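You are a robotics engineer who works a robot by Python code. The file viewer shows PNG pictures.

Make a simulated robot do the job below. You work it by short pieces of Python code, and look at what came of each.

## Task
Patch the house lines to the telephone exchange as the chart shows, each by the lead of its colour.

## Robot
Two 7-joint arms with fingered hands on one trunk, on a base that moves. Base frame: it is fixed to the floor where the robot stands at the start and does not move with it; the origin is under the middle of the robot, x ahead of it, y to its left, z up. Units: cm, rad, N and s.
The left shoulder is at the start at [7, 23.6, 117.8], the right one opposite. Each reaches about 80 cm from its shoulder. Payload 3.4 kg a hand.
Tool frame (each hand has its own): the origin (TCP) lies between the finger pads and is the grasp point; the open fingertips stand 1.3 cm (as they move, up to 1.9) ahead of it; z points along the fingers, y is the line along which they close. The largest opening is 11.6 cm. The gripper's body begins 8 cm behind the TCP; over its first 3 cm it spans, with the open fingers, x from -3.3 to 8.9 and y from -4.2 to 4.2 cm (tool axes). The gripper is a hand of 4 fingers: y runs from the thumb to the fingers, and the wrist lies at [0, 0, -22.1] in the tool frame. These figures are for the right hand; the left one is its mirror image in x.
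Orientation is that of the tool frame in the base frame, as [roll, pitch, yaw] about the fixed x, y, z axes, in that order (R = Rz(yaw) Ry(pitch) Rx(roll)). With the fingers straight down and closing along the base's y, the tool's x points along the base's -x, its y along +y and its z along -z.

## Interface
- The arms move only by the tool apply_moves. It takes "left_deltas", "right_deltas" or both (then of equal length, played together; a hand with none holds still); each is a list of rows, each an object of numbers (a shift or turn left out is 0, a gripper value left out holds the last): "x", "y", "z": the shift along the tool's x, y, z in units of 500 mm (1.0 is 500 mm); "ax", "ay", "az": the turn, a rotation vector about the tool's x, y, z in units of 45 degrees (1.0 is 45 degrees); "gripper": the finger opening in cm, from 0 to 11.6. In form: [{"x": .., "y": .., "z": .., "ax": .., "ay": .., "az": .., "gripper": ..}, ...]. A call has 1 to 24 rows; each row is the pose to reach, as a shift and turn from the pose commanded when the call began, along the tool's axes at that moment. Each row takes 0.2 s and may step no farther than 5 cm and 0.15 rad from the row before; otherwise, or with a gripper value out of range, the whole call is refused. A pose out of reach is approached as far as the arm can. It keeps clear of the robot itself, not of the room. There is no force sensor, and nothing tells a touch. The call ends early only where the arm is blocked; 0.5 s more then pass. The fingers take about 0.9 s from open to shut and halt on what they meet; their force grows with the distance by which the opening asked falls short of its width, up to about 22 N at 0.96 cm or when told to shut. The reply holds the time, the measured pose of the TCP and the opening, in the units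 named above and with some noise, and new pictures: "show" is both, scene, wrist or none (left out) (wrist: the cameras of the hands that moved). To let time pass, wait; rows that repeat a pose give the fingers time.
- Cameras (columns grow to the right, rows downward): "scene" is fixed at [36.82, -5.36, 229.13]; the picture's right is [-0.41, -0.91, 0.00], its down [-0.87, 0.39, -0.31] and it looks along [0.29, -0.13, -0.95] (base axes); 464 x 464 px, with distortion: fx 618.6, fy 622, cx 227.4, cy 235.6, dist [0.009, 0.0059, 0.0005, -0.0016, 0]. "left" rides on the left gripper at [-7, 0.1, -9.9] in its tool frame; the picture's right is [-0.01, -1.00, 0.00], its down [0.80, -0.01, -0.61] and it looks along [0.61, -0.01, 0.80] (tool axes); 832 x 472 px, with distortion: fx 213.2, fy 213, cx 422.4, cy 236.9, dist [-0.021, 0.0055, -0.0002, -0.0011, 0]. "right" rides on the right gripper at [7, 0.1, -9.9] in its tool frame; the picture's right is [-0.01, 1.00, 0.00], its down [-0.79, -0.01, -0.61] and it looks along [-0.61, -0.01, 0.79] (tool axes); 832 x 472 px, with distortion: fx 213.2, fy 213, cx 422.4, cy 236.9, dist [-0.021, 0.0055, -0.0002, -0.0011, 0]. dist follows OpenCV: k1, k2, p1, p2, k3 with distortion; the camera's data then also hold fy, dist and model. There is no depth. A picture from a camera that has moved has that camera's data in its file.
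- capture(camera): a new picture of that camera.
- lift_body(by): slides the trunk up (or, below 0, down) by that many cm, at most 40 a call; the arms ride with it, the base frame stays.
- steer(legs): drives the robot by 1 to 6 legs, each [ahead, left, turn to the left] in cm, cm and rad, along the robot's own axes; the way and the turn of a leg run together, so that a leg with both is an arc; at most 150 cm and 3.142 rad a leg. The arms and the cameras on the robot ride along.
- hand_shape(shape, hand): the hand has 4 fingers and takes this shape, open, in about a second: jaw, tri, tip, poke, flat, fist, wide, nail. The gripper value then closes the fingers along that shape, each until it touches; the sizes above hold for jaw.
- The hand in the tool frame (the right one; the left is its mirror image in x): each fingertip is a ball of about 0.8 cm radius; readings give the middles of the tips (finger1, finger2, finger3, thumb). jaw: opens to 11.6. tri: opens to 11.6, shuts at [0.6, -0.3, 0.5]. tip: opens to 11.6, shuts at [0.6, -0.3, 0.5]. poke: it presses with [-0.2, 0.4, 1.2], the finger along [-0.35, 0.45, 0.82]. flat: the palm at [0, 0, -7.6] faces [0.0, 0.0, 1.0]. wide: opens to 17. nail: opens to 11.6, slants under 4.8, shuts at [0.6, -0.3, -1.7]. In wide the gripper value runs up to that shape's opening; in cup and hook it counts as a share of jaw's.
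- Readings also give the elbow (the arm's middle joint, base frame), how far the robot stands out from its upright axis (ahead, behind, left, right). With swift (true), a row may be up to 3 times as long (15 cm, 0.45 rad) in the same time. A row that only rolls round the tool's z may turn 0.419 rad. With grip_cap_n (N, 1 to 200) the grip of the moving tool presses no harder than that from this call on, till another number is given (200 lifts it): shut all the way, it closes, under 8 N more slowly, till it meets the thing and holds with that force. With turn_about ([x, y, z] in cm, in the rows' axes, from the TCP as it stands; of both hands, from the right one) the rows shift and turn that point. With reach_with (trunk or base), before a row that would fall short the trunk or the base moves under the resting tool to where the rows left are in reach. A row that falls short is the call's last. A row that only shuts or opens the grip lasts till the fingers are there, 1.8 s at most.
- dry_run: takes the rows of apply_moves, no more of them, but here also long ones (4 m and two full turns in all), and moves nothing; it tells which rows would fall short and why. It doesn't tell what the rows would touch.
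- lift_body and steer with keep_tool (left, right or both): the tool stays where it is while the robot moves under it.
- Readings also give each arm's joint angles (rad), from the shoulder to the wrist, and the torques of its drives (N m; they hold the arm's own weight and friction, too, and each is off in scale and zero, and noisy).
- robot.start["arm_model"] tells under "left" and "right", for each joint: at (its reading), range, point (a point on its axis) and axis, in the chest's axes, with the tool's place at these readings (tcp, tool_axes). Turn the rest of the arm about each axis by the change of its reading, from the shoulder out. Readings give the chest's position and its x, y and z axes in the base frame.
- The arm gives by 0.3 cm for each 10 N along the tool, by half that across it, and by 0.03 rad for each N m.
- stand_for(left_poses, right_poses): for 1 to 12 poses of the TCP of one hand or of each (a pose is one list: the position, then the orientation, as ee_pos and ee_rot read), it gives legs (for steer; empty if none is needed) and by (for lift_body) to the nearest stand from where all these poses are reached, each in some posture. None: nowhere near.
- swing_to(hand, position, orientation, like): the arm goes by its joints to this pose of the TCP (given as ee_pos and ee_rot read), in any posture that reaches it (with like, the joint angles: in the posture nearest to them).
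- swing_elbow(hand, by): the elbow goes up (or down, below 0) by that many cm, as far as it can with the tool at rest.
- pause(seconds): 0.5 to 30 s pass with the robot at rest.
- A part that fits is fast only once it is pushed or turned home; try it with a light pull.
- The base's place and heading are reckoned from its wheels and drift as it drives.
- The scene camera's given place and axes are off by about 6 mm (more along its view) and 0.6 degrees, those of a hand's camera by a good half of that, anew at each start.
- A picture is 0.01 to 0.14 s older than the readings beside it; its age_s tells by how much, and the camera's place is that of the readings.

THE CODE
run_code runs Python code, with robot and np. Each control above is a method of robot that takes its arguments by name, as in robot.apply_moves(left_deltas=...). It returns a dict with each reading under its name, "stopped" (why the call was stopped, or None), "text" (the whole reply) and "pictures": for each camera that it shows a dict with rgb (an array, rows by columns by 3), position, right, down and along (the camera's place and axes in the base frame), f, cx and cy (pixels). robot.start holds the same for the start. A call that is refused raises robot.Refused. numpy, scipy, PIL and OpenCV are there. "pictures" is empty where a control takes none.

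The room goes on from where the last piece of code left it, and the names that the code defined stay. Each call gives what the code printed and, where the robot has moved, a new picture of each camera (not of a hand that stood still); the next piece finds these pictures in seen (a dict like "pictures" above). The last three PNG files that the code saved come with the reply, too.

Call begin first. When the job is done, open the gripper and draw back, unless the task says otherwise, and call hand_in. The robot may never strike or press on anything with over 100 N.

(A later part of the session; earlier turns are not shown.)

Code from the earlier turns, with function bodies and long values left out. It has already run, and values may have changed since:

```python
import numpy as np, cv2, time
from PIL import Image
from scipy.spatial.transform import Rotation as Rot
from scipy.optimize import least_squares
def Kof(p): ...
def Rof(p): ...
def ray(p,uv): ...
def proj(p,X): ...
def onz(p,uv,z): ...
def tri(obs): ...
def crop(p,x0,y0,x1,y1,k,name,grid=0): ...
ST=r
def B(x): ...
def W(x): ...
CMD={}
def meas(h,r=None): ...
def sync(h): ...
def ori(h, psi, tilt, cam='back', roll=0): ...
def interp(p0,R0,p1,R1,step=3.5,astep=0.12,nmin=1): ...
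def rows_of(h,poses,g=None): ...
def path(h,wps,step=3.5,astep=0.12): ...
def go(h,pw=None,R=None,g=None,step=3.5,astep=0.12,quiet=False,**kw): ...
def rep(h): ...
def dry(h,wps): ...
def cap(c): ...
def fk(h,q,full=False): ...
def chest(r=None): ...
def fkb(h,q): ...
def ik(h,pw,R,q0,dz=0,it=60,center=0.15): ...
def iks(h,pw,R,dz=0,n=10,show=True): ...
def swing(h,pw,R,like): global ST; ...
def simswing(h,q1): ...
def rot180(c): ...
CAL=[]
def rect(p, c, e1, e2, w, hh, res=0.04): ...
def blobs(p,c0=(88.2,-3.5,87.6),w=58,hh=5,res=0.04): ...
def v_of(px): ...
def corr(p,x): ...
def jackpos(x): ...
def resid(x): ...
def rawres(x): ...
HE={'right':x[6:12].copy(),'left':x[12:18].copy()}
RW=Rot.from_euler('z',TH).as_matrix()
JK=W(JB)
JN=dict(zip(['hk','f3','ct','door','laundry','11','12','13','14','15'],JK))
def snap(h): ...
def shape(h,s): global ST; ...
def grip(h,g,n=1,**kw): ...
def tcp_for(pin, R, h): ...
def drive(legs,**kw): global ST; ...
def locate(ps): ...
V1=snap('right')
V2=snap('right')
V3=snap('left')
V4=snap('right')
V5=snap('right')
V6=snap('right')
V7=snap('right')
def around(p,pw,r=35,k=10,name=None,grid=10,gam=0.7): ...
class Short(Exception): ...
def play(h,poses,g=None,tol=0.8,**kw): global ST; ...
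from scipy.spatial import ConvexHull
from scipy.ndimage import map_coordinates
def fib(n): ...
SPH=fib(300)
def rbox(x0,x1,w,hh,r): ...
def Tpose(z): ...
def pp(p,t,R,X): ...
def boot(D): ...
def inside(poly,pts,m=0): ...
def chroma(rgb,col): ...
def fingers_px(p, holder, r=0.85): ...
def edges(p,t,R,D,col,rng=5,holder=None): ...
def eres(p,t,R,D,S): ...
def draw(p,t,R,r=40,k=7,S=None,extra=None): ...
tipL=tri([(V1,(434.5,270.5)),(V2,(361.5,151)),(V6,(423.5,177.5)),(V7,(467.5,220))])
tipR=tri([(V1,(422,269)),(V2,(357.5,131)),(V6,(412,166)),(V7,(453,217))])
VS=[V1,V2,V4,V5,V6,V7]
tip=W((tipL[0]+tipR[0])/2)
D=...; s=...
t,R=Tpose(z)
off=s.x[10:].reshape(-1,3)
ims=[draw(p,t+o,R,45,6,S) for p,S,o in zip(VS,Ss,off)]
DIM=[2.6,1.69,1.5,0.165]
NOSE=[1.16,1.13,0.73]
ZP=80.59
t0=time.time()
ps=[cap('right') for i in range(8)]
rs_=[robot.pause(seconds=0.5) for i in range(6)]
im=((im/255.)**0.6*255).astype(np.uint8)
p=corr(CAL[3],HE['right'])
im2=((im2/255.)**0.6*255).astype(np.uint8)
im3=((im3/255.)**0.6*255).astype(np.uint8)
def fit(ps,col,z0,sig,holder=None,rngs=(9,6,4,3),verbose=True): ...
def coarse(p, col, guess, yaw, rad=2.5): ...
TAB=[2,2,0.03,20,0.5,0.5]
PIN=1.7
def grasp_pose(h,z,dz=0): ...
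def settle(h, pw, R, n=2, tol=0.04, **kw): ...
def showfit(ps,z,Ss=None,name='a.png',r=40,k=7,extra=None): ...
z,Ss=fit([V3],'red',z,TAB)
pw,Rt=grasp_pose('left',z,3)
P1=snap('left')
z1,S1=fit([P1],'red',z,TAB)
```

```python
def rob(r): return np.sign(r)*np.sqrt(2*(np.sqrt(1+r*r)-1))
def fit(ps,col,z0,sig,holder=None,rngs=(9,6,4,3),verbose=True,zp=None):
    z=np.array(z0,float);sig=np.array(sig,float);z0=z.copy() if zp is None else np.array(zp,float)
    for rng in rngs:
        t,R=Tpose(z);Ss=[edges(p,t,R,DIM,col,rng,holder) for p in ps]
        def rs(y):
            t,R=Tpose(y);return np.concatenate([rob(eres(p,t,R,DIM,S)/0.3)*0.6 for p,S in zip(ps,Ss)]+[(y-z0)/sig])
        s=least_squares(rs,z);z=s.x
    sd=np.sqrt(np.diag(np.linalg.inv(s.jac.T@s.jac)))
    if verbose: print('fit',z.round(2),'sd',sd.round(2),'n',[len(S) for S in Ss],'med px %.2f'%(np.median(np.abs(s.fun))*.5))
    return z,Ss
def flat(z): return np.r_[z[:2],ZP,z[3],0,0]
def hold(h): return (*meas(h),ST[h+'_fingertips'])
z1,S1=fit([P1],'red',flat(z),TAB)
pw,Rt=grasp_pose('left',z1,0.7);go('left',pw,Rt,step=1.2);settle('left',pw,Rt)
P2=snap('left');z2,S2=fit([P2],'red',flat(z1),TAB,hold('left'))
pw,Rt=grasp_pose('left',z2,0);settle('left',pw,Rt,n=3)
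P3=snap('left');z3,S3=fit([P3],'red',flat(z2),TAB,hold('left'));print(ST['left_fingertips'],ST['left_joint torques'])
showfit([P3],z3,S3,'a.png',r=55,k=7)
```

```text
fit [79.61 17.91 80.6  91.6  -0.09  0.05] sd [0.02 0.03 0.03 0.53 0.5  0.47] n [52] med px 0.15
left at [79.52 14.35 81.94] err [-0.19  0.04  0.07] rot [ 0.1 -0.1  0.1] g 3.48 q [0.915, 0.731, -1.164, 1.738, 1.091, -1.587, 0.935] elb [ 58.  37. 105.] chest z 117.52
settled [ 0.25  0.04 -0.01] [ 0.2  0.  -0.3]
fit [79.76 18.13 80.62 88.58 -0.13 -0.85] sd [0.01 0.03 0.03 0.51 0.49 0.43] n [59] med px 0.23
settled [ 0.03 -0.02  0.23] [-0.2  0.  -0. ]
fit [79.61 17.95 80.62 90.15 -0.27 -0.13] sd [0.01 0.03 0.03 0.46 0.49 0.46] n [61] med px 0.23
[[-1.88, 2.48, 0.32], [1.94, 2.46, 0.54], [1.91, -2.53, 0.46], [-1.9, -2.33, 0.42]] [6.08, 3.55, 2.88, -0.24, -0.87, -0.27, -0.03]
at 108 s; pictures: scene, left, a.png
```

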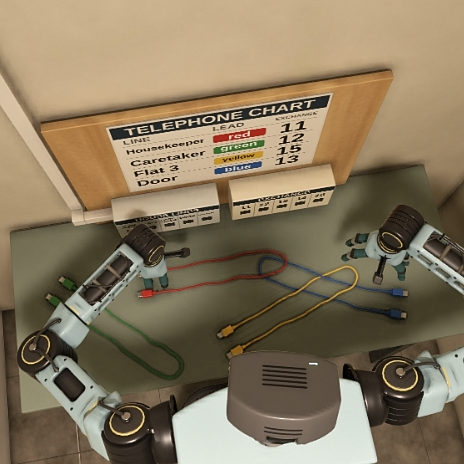

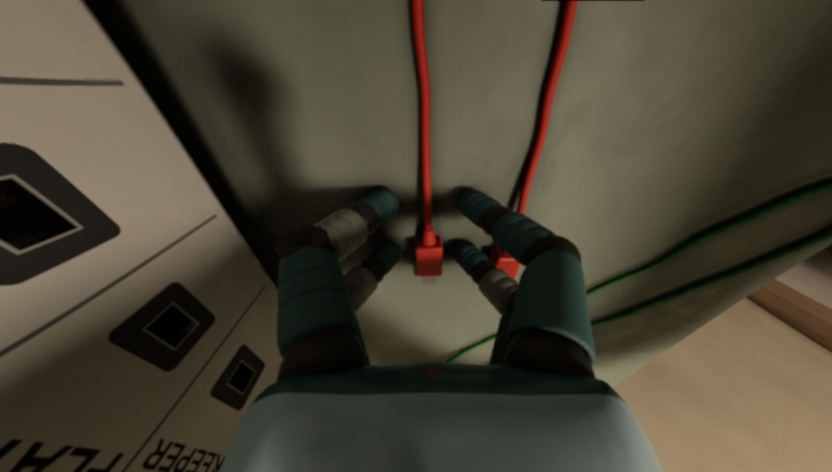

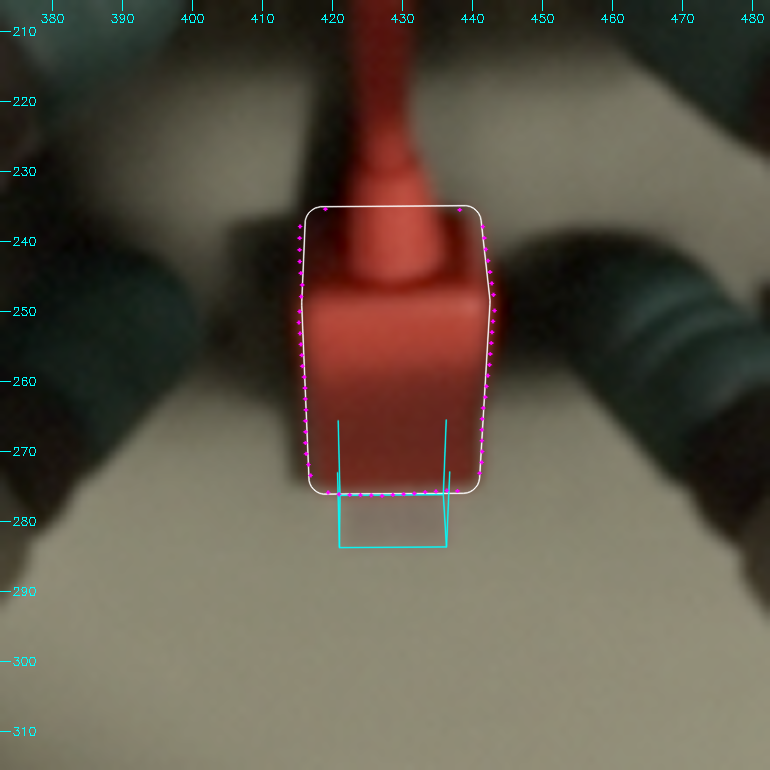

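```python
def wait(t=0.5):
    global ST
    ST=robot.pause(seconds=t)
def snap(h,w=True):
    if w: wait(0.5)
    p=dict(cap(h));p['hand']=h;p=corr(p,HE[h]);p['tool']=meas(h);return p
rep('left');print(W(CMD['left'][0]))
for k in range(5):
    pc,Rc=CMD['left'];play('left',[(pc+[0,0,0.22],Rc)]);wait()
    print(W(CMD['left'][0]),W(meas('left')[0]),ST['left_joint torques'],np.array(ST['left_fingertips'])[:,2])
P3=snap('left');z3,S3=fit([P3],'red',flat(z2),TAB,hold('left'));showfit([P3],z3,S3,'a.png',r=55,k=7)
```

```text
left at [79.7  14.51 81.4 ] err [-0.01 -0.23  0.51] rot [-0.  -0.2 -0.1] g 3.39 q [0.932, 0.74, -1.194, 1.719, 1.11, -1.553, 0.869] elb [ 58.  37. 105.] chest z 117.36
[79.706 14.74  80.89 ]
[79.706 14.74  81.11 ] [79.691 14.654 81.34 ] [8.03, 2.93, 4.4, 1.1, -0.52, -0.09, -0.03] [0.32 0.36 0.46 0.4 ]
[79.706 14.74  81.33 ] [79.701 14.697 81.38 ] [8.15, 2.1, 4.55, 2.48, -0.04, -0.17, 0.06] [0.32 0.5  0.46 0.4 ]
[79.706 14.74  81.55 ] [79.679 14.702 81.61 ] [10.03, 1.51, 5.49, 2.8, -0.07, -0.01, 0.0] [0.32 0.39 0.5  0.4 ]
[79.706 14.74  81.77 ] [79.604 14.673 81.82 ] [9.79, 1.4, 6.13, 2.21, -0.08, 0.02, -0.07] [0.32 0.39 0.5  0.4 ]
[79.706 14.74  81.99 ] [79.669 14.823 82.08 ] [9.95, 1.71, 5.64, 2.69, -0.08, 0.03, 0.02] [0.32 0.39 0.5  0.4 ]
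fit [79.53 18.04 80.62 90.38 -0.28 -0.14] sd [0.01 0.03 0.03 0.47 0.5  0.47] n [60] med px 0.24
at 114 s; pictures: scene, left, a.png
```

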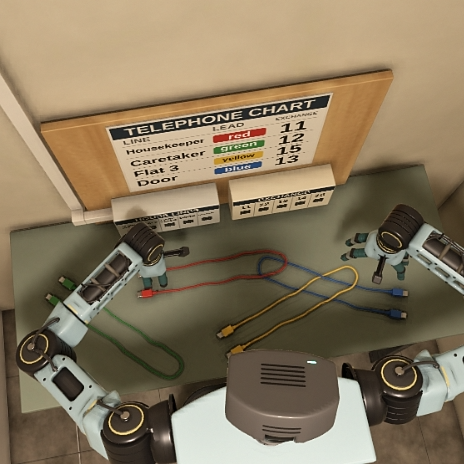

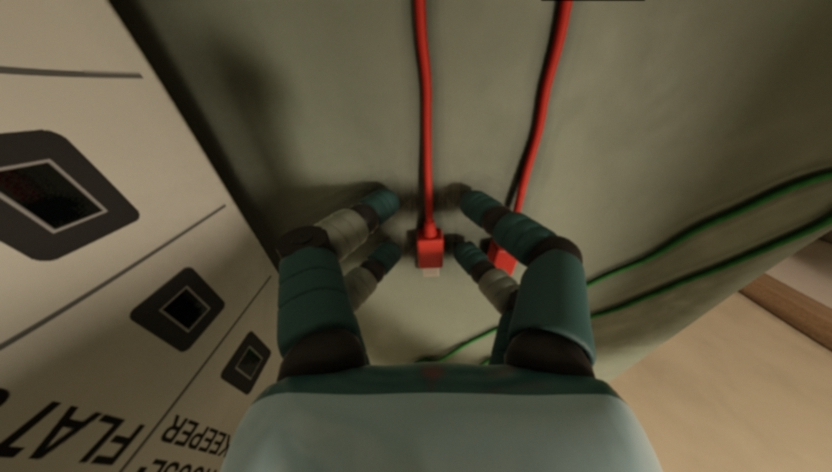

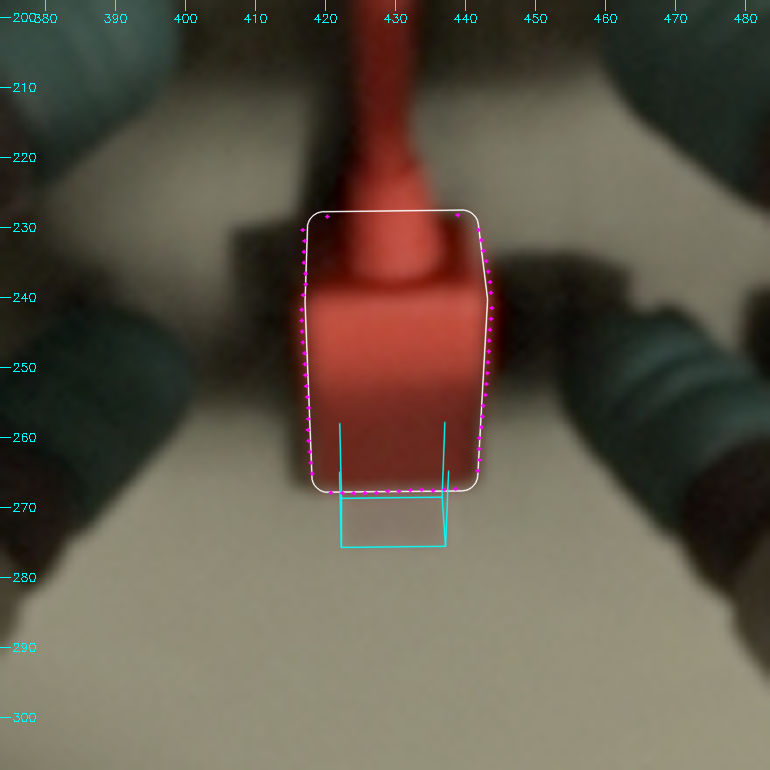

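```python
ZG=81.43
def grasp_pose(h,z,dz=0):
    t,R=Tpose([z[0],z[1],ZP,z[3],0,0]);Rt=ori(h,z[3],0)
    p=tcp_for(t+R@[-PIN,0,0],Rt,h);p[2]=ZG+dz
    return p,Rt
def nudge(h,pw,R=None,**kw):
    # one step by the difference between the wanted and the measured pose
    p,Rm=meas(h);pc,Rc=CMD[h];Rn=Rc if R is None else R@Rm.T@Rc
    play(h,interp(pc,Rc,pc+B(np.array(pw)-W(p)),Rn,1.0),**kw)
    print('nudged, off by',(W(meas(h)[0])-pw).round(2))
def intool(h,z,tool=None):
    tp,tR=tool or meas(h);t,R=Tpose(z);return tR.T@(B(t)-tp),tR.T@RW@R
def fromtool(h,rel,tool=None):
    tp,tR=tool or meas(h);t=W(tp+tR@rel[0]);e=Rot.from_matrix(RW.T@tR@rel[1]).as_euler('ZYX',degrees=True);return np.r_[t,e[0],-e[1],e[2]]
pw,Rt=grasp_pose('left',z3,0);nudge('left',pw,Rt)
grip('left',2.2);grip('left',0.9,3);print(ST['left_joint torques'])
P4=snap('left');z4,S4=fit([P4],'red',flat(z3),TAB,hold('left'),rngs=(5,4,3))
rel=intool('left',z4);print(rel[0])
go('left',W(CMD['left'][0])+[0,0,3],step=0.8);print(ST['left_fingertips'])
P5=snap('left');z5,S5=fit([P5],'red',fromtool('left',rel),[.1,.1,.1,3,3,3],hold('left'),rngs=(5,4,3));print(intool('left',z5)[0])
showfit([P4],z4,S4,'a.png',r=55,k=7);showfit([P5],z5,S5,'b.png',r=55,k=7)
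```

```text
nudged, off by [ 0.21 -0.17 -0.  ]
grip 2.2 -> 2.11 [[-1.87, 2.03, 0.51], [1.89, 2.03, 0.48], [1.89, -1.94, 0.45], [-1.94, -2.06, 0.56]]
grip 0.9 -> 0.82 [[-1.88, 1.06, 0.4], [1.96, 1.41, 0.45], [1.94, -1.44, 0.54], [-1.89, -1.24, 0.51]]
[9.47, 0.95, 4.99, 2.14, -0.05, -0.01, -0.03]
fit [79.8  18.34 80.6  89.03  0.   -0.1 ] sd [0.02 0.04 0.03 0.93 0.5  0.48] n [30] med px 0.11
[4.098 0.149 0.911]
left at [79.49 14.31 84.31] err [-0.1  -0.05 -0.03] rot [ 0.1 -0.1 -0. ] g 0.87 q [0.963, 0.749, -1.155, 1.777, 1.143, -1.632, 0.932] elb [ 59.  37. 106.] chest z 117.41
[[-1.87, 1.29, 0.43], [1.89, 1.41, 0.46], [1.92, -1.42, 0.48], [-1.89, -1.24, 0.51]]
fit [79.51 18.26 83.29 90.17  1.79 -0.16] sd [0.03 0.06 0.06 1.11 2.5  1.89] n [30] med px 0.13
[3.952 0.04  1.015]
at 119 s; pictures: scene, left, a.png, b.png
```

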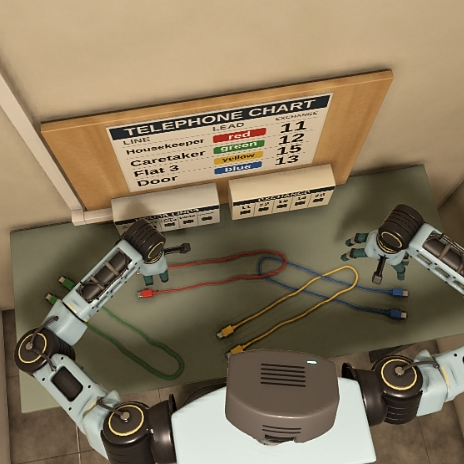

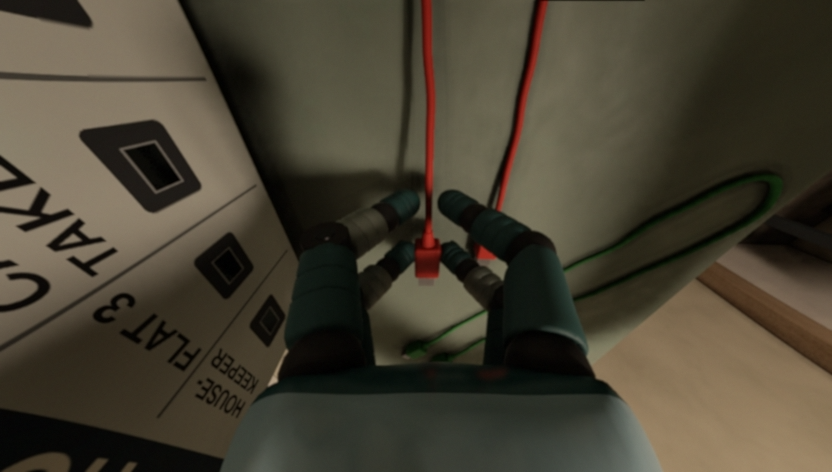

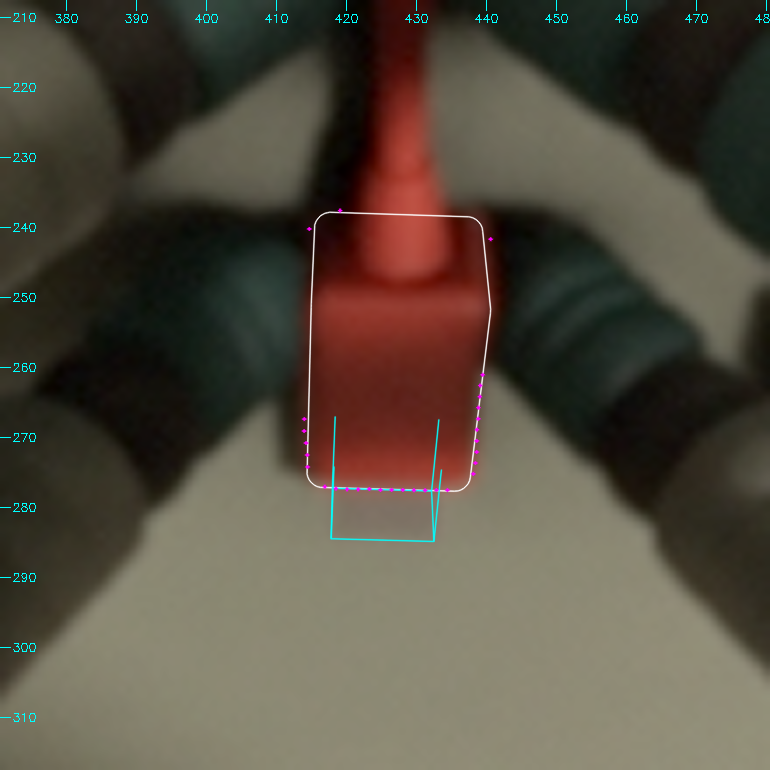

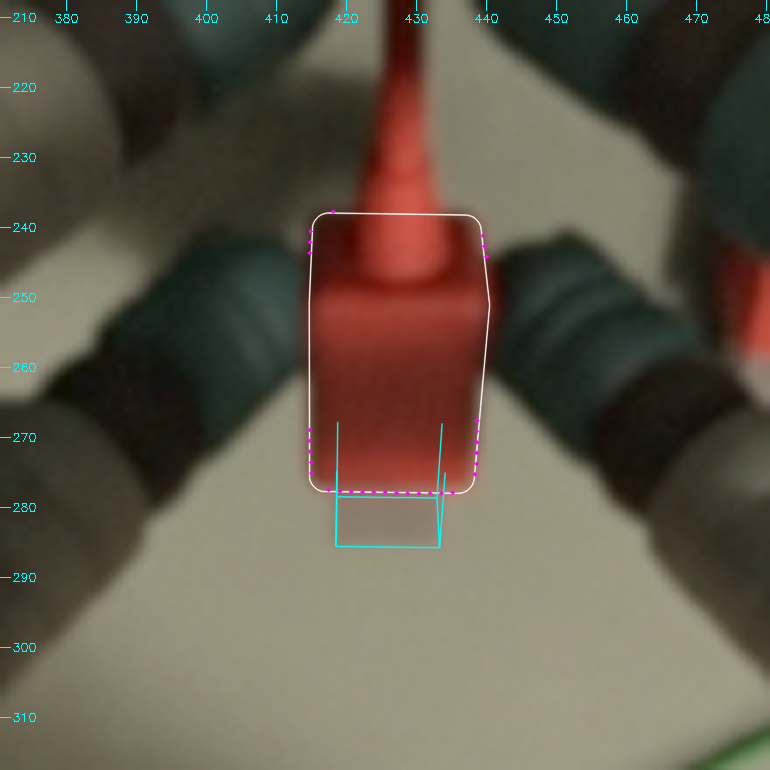

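```python
rel=intool('left',z5)
def tool_for(rel,z):
    t,R=Tpose(z);tR=RW@R@rel[1].T;return t-W(tR@rel[0]),tR
go('left',[78,12,92],step=2)
go('left',[79,2,93],ori('left',0,0),step=2,astep=0.1)
j=JN['11'];R0_=ori('left',0,0)
pw=j+[-1.16-1.5,0,0]-W(R0_@rel[0]);print(pw)
go('left',pw+[-1,0,2],R0_,step=2);go('left',pw,step=1)
go('right',[80,-30,90],ori('right',0,0),g=2);go('right',[84,-24.5,83.5],ori('right',0,0),step=2)
PL=snap('left');PR=snap('right')
z6,S6=fit([PL,PR],'red',fromtool('left',rel),[.3,.3,.3,5,8,5],hold('left'),rngs=(8,5,4,3))
def jackpoly(j,w=1.23,hh=0.83): return [j+[0,a*w/2,b*hh/2] for a,b in((1,1),(1,-1),(-1,-1),(-1,1))]
showfit([PL,PR],z6,S6,'a.png',r=60,k=7,extra=[jackpoly(j),jackpoly(j,2.42,2.06)])
```

```text
left at [77.87 12.05 91.95] err [-0.13  0.05 -0.05] rot [ 0.1 -0.1 -0. ] g 0.85 q [1.061, 0.717, -1.075, 1.895, 1.25, -1.815, 1.052] elb [ 60.  36. 108.] chest z 117.41
left at [79.04  2.09 92.92] err [ 0.04  0.09 -0.08] rot [0.3 0.  0. ] g 0.86 q [1.267, 0.421, -1.279, 1.691, 1.307, -1.765, -0.363] elb [ 66.  29. 110.] chest z 117.21
[82.09  -9.522 88.464]
left at [81.09 -9.56 90.47] err [ 0.   -0.04  0.01] rot [0.3 0.1 0.1] g 0.86 q [1.288, -0.005, -1.34, 1.222, 1.22, -1.686, -0.393] elb [ 67.  18. 110.] chest z 117.19
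left at [82.06 -9.52 88.37] err [-0.03 -0.   -0.09] rot [0.3 0.  0.1] g 0.86 q [1.265, -0.024, -1.358, 1.15, 1.197, -1.642, -0.438] elb [ 67.  17. 110.] chest z 117.19
right at [ 79.98 -29.92  89.8 ] err [-0.02  0.08 -0.2 ] rot [-0.   0.4 -0.1] g 2.37 q [1.148, 1.014, -1.22, 1.82, 1.358, -1.618, -0.806] elb [ 56. -48. 111.] chest z 117.41
right at [ 83.85 -24.49  83.36] err [-0.15  0.01 -0.14] rot [-0.   0.5 -0.1] g 1.95 q [1.101, 0.744, -1.29, 1.552, 1.232, -1.522, -0.801] elb [ 60. -44. 108.] chest z 117.44
fit [86.   -9.45 87.65  0.3   1.76  1.22] sd [0.01 0.01 0.01 0.61 0.3  0.72] n [31, 63] med px 0.10
at 132 s; pictures: scene, right, left, a.png
```

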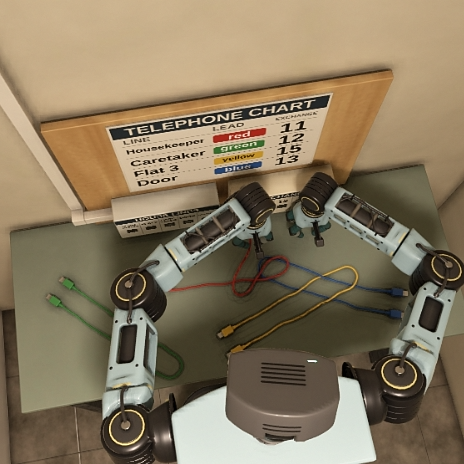

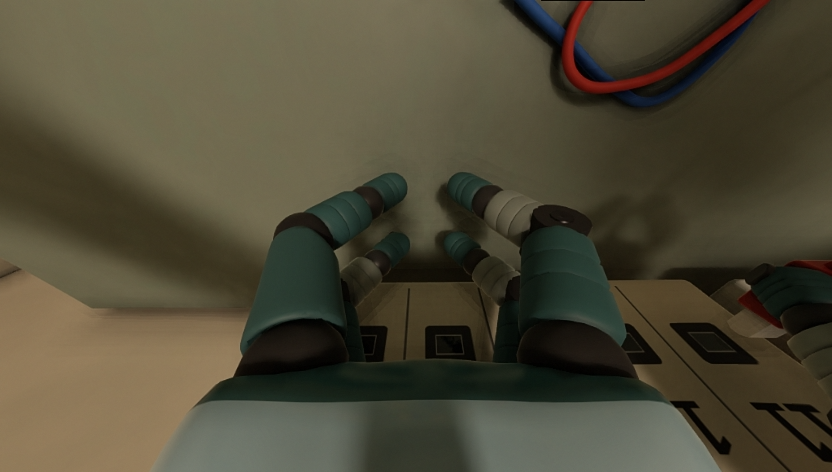

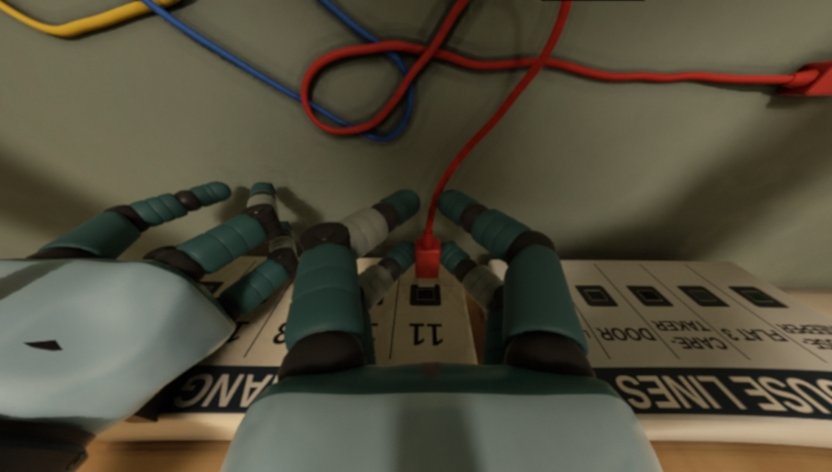

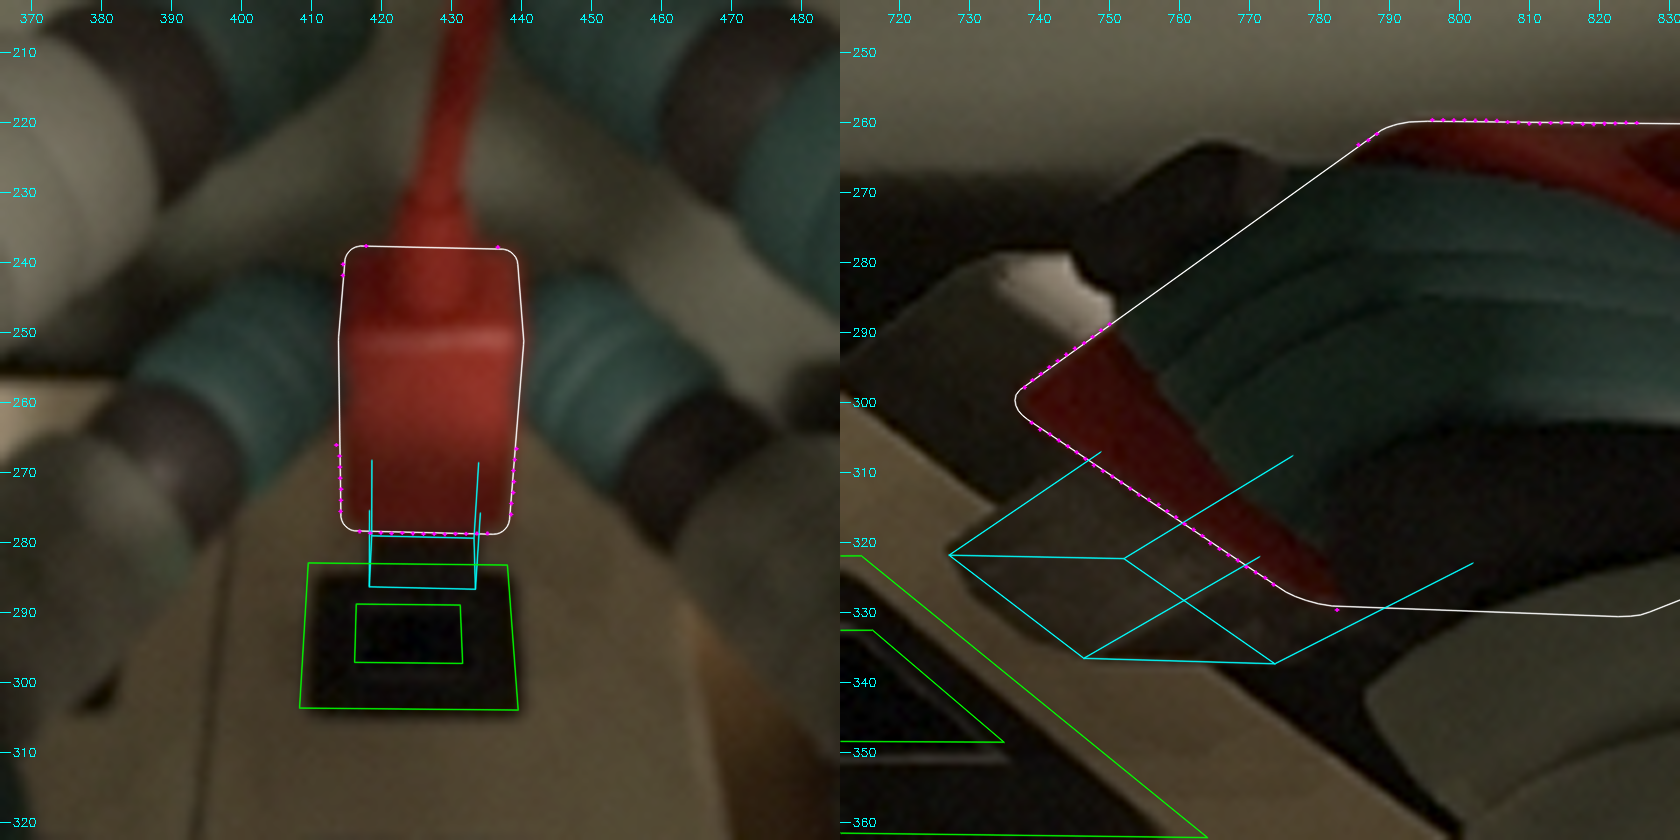

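```python
JW,JH=2.43,2.06
def jack_edges(p,rng=0.4):
    g=p['rgb'].astype(np.float32);lum=g[...,:2].mean(2);S=[]
    cp=W(p['position'])
    for ji,j in enumerate(JK):
        c=(B(j)-p['position'])@Rof(p)
        if c[2]<3 or abs(c[0]/c[2])>2.1 or abs(c[1]/c[2])>1.2: continue
        for n,tv,hn,ht in(([0,1,0],[0,0,1],JW/2,JH/2),([0,-1,0],[0,0,1],JW/2,JH/2),([0,0,1],[0,1,0],JH/2,JW/2),([0,0,-1],[0,1,0],JH/2,JW/2)):
            n=np.array(n,float);tv=np.array(tv,float)
            for a in np.linspace(-ht+0.35,ht-0.35,5):
                X=j+n*hn+tv*a;ss=np.arange(-rng,rng+.2,0.02);uv=proj(p,(X+ss[:,None]*n)@RW.T)
                if uv[:,0].min()<1 or uv[:,0].max()>830 or uv[:,1].min()<1 or uv[:,1].max()>470: continue
                if np.linalg.norm(uv[0]-uv[-1])<5: continue
                pr=map_coordinates(lum,[uv[:,1],uv[:,0]],order=1);col=np.array([map_coordinates(g[...,k],[uv[:,1],uv[:,0]],order=1) for k in range(3)]).T
                hi=np.median(pr[-8:]);lo=np.median(pr[:12]);co=col[-8:].mean(0);ci=col[:12].mean(0)
                if hi<25 or lo>0.5*hi or not(1.02<co[0]/co[1]<1.4) or not(0.9<(ci[0]+2)/(ci[1]+2)<1.6) or pr[-8:].std()>0.08*hi: continue
                mid=(hi+lo)/2;kk=[k for k in range(len(ss)-1) if pr[k]<mid<=pr[k+1]]
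                if len(kk)!=1: continue
                k=kk[0];f=(mid-pr[k])/(pr[k+1]-pr[k]);q=uv[k]*(1-f)+uv[k+1]*f
                d=np.diff(proj(p,np.array([X-0.1*tv,X+0.1*tv])@RW.T),axis=0)[0];d/=np.linalg.norm(d);nn=np.array([d[1],-d[0]])
                if nn@(uv[-1]-uv[0])<0: nn=-nn
                S.append((X,nn,q,ji))
    return S
def register(p,jt=None,verbose=True):
    x=np.zeros(7)
    for it in range(2):
        S=jack_edges(corr(p,x[:6]))
        if len(S)<8: print('few jack edges',len(S));return p
        X=np.array([s[0] for s in S])@RW.T;N=np.array([s[1] for s in S]);Q=np.array([s[2] for s in S])
        w=np.array([1.0 if jt is None else 1/(1+(abs(JK[s[3],1]-jt[1])/9)**2)**.5 for s in S])
        f=lambda y:np.r_[w*rob((((proj(corr(p,y[:6]),X)-Q)*N).sum(1)+y[6])/0.3),y/[.1,.1,.1,.003,.003,.003,.3]]
        s=least_squares(f,x);x=s.x
    if verbose: print('reg',p['hand'],W(Rof(p)@x[:3]).round(2),np.degrees(x[3:6]).round(2),round(x[6],2),'n',len(S),'jacks',sorted(set(s_[3] for s_ in S)),'med %.2f'%(np.median(abs(s.fun))*.3))
    return corr(p,x[:6])
def nose_err(z,j):
    t,R=Tpose(z);tip=t+R@[NOSE[0],0,0];return tip-j
PLr=register(PL,j);PRr=register(PR,j)
z6,S6=fit([PLr,PRr],'red',z6,[.3,.3,.3,5,8,5],hold('left'),rngs=(5,4,3));print('nose - jack',nose_err(z6,j))
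showfit([PLr,PRr],z6,S6,'a.png',r=60,k=7,extra=[jackpoly(j),jackpoly(j,JW,JH)])
print(intool('left',z6))
```

```text
reg left [-0.09 -0.04 -0.02] [ 0.09 -0.07  0.09] 0.21 n 101 jacks [0, 1, 2, 3, 5, 9] med 0.04
reg right [-0.15  0.09 -0.02] [-0.01  0.04  0.09] 0.74 n 47 jacks [5, 6, 7, 8, 9] med 0.07
fit [85.79 -9.49 87.72  0.86  1.39  2.04] sd [0.01 0.01 0.01 0.57 0.29 0.72] n [31, 64] med px 0.12
nose - jack [-1.75   0.085  0.296]
(array([ 3.733, -0.016,  0.645]), array([[ 1.   , -0.013, -0.026],
       [-0.012, -0.999,  0.031],
       [-0.026, -0.031, -0.999]]))
at 132 s; pictures: a.png
```

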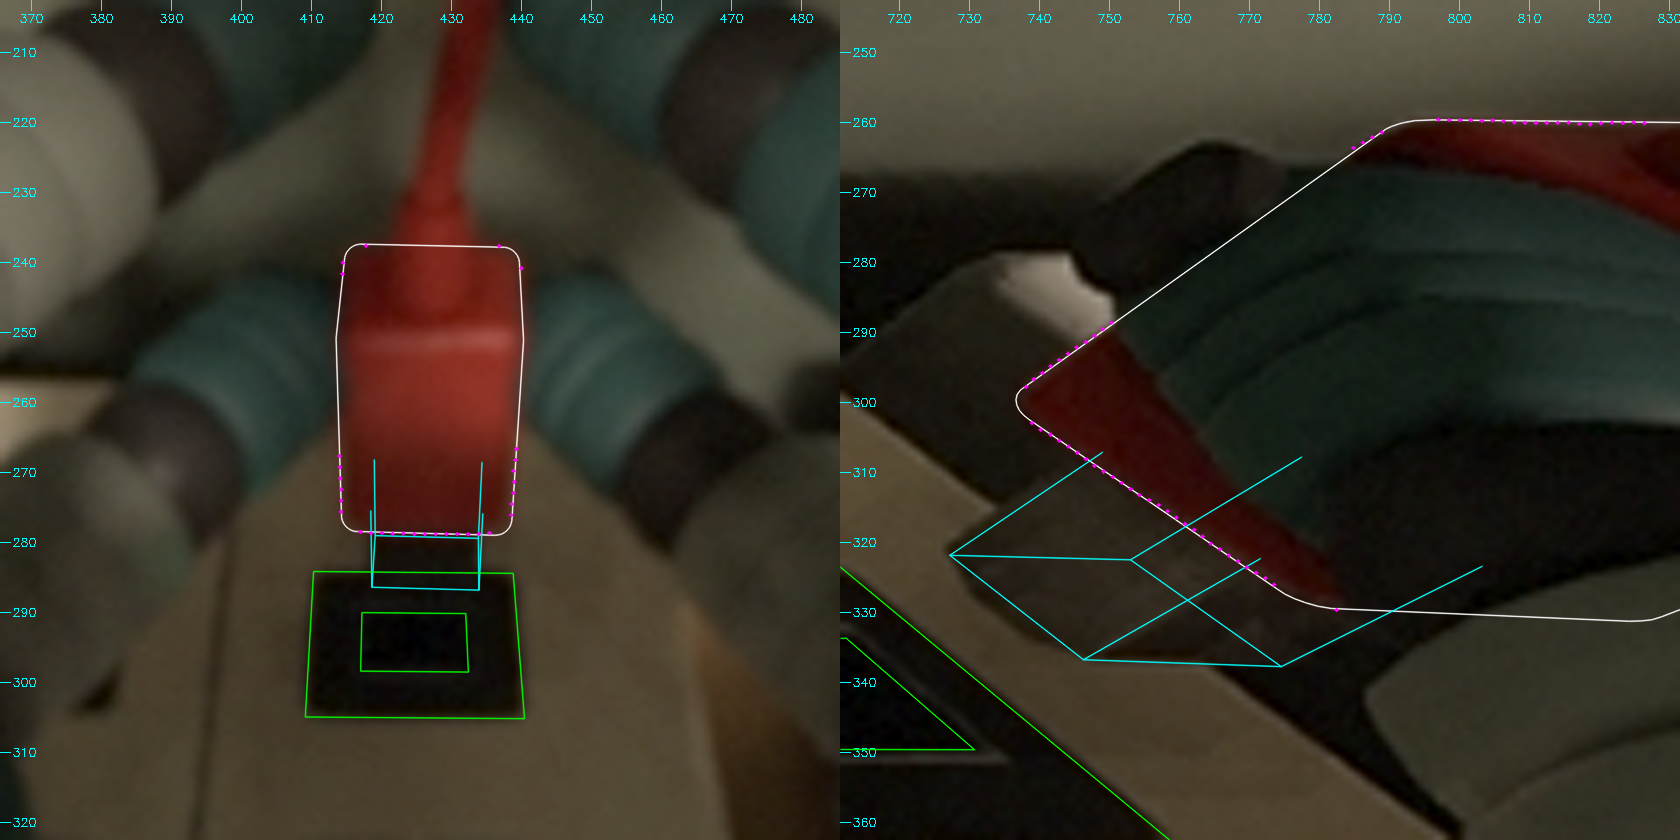

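```python
def move_plug(h,z,j,gap,rot=(1,1,0.7),step=0.5,**kw):
    # shift the command so that the nose tip (pose z now) comes to 'gap' before the jack, squared up
    t,R=Tpose(z);tip=t+R@[NOSE[0],0,0]
    zt=np.r_[0,0,0,z[3]*(1-rot[0]),z[4]*(1-rot[1]),z[5]*(1-rot[2])];dR=Tpose(zt)[1]@R.T
    pc,Rc=CMD[h];pm=W(meas(h)[0]);new=j+[-gap,0,0]+dR@(pm-tip)
    play(h,interp(pc,Rc,pc+B(new-pm),RW@dR@RW.T@Rc,step,0.05),**kw)
def measure(h,col,j,rel,obs=True,sig=(.3,.3,.3,4,5,3),rngs=(7,5,4,3),name='a.png'):
    o='left' if h=='right' else 'right'
    ps=[register(snap(h),j)]+([register(snap(o,False),j)] if obs else [])
    z,S=fit(ps,col,fromtool(h,rel),sig,hold(h),rngs=rngs)
    rel=intool(h,z);print('NOSE-JACK',nose_err(z,j).round(2),'in tool',rel[0].round(2),'tcp',W(meas(h)[0]).round(2),'cmd',W(CMD[h][0]).round(2),'tq',ST[h+'_joint torques'])
    t,R=Tpose(z);ex=[jackpoly(j)]
    ims=[draw(p,t+R@[0,0,0],R,60,7,S_,ex) for p,S_ in zip(ps,S)];raw=[around(p,t+R@[-0.8,0,0],60,7,gam=0.55)[0] for p in ps]
    Image.fromarray(np.vstack([np.hstack(ims),np.hstack(raw)])).save(name)
    return z,rel,ps
rel=intool('left',z6)
move_plug('left',z6,j,0.45)
z7,rel,ps=measure('left','red',j,rel)
```

```text
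reg left [-0.02 -0.14 -0.17] [ 0.13 -0.06  0.11] 0.26 n 93 jacks [0, 1, 2, 3, 5, 6, 9] med 0.05
reg right [-0.15  0.05 -0.03] [-0.04  0.17  0.11] 0.79 n 38 jacks [5, 6, 7, 8, 9] med 0.09
fit [87.04 -9.62 87.51  0.05  0.05 -0.75] sd [0.01 0.02 0.01 0.6  0.34 0.72] n [32, 52] med px 0.12
NOSE-JACK [-0.51 -0.05  0.06] in tool [3.64 0.08 0.58] tcp [83.41 -9.48 88.16] cmd [83.41 -9.52 88.28] tq [12.32, -1.43, 4.7, 2.43, -0.1, 0.03, -0.01]
at 134 s; pictures: scene, left, a.png
```

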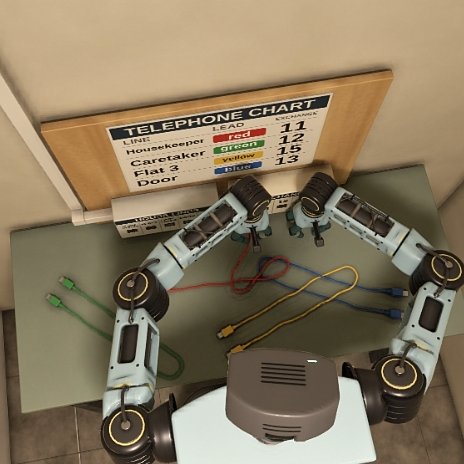

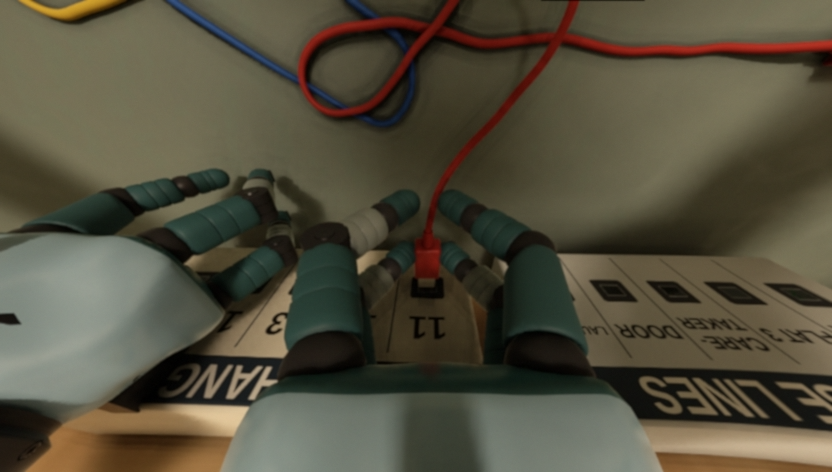

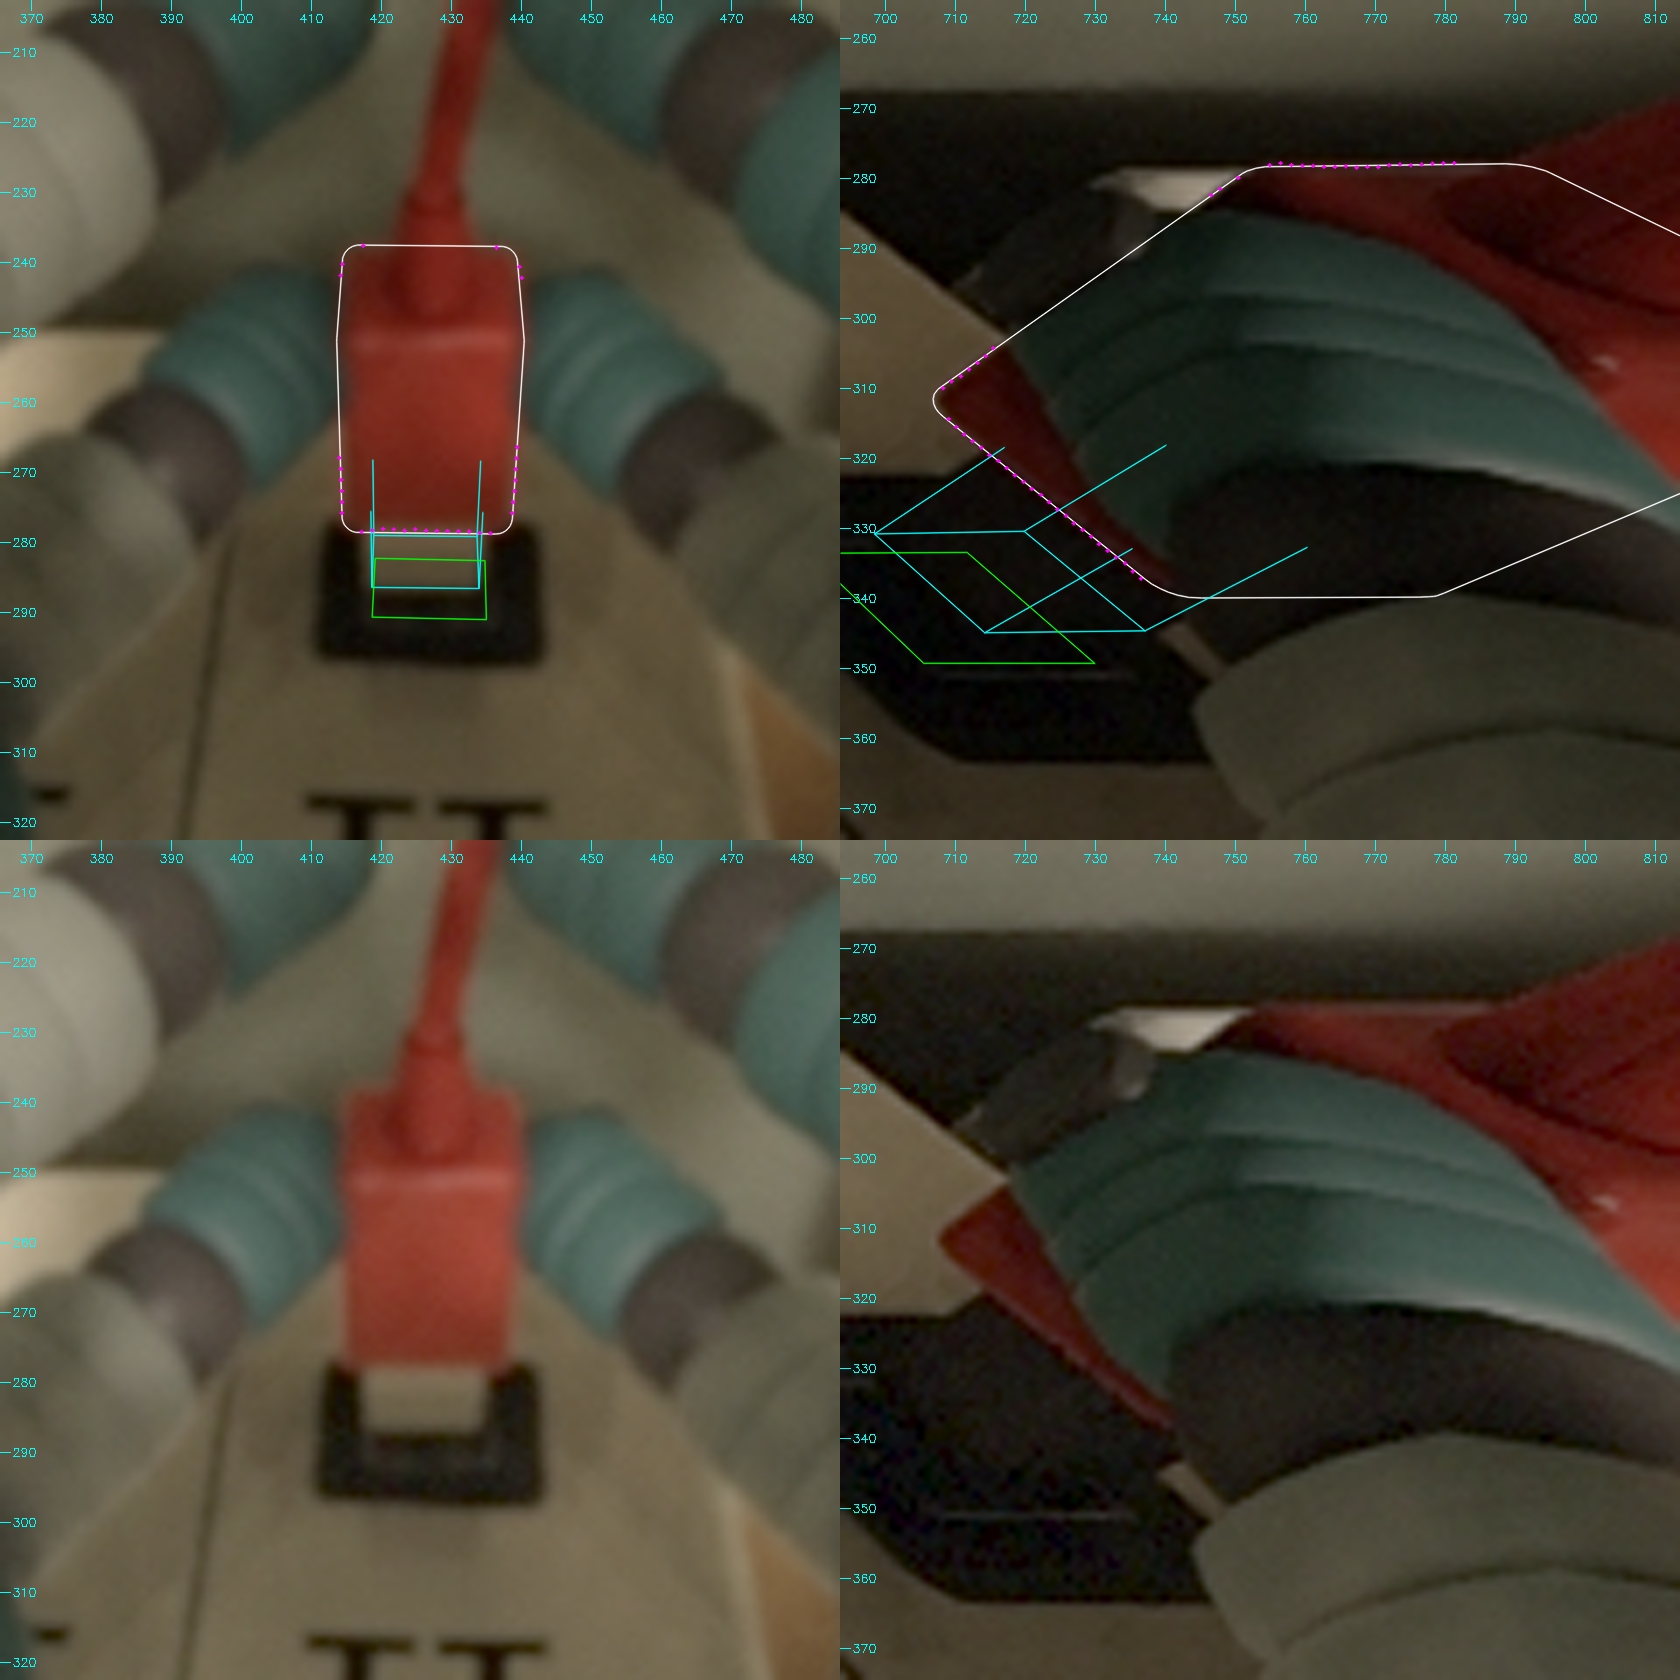

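```python
def shift(h,d,step=0.3,**kw):
    pc,Rc=CMD[h];play(h,interp(pc,Rc,pc+B(d),Rc,step),**kw)
shift('left',[0.2,0.05,-0.06]);shift('left',[0.7,0,0],0.2)
z8,rel,ps=measure('left','red',j,rel)
```

```text
reg left [ 0.01 -0.1  -0.07] [ 0.04 -0.13  0.08] 0.27 n 97 jacks [0, 1, 2, 3, 4, 5, 6, 7, 8, 9] med 0.06
reg right [-0.15  0.06 -0.01] [0.02 0.15 0.15] 0.71 n 33 jacks [5, 6, 7, 8, 9] med 0.07
fit [87.78 -9.56 87.46  1.02  0.56 -1.5 ] sd [0.01 0.02 0.01 0.57 0.33 0.57] n [31, 48] med px 0.17
NOSE-JACK [0.24 0.03 0.02] in tool [ 3.55 -0.04  0.68] tcp [84.24 -9.55 88.22] cmd [84.31 -9.47 88.22] tq [13.23, -1.96, 5.38, 2.08, -0.46, 0.76, -0.09]
at 136 s; pictures: scene, left, a.png
```

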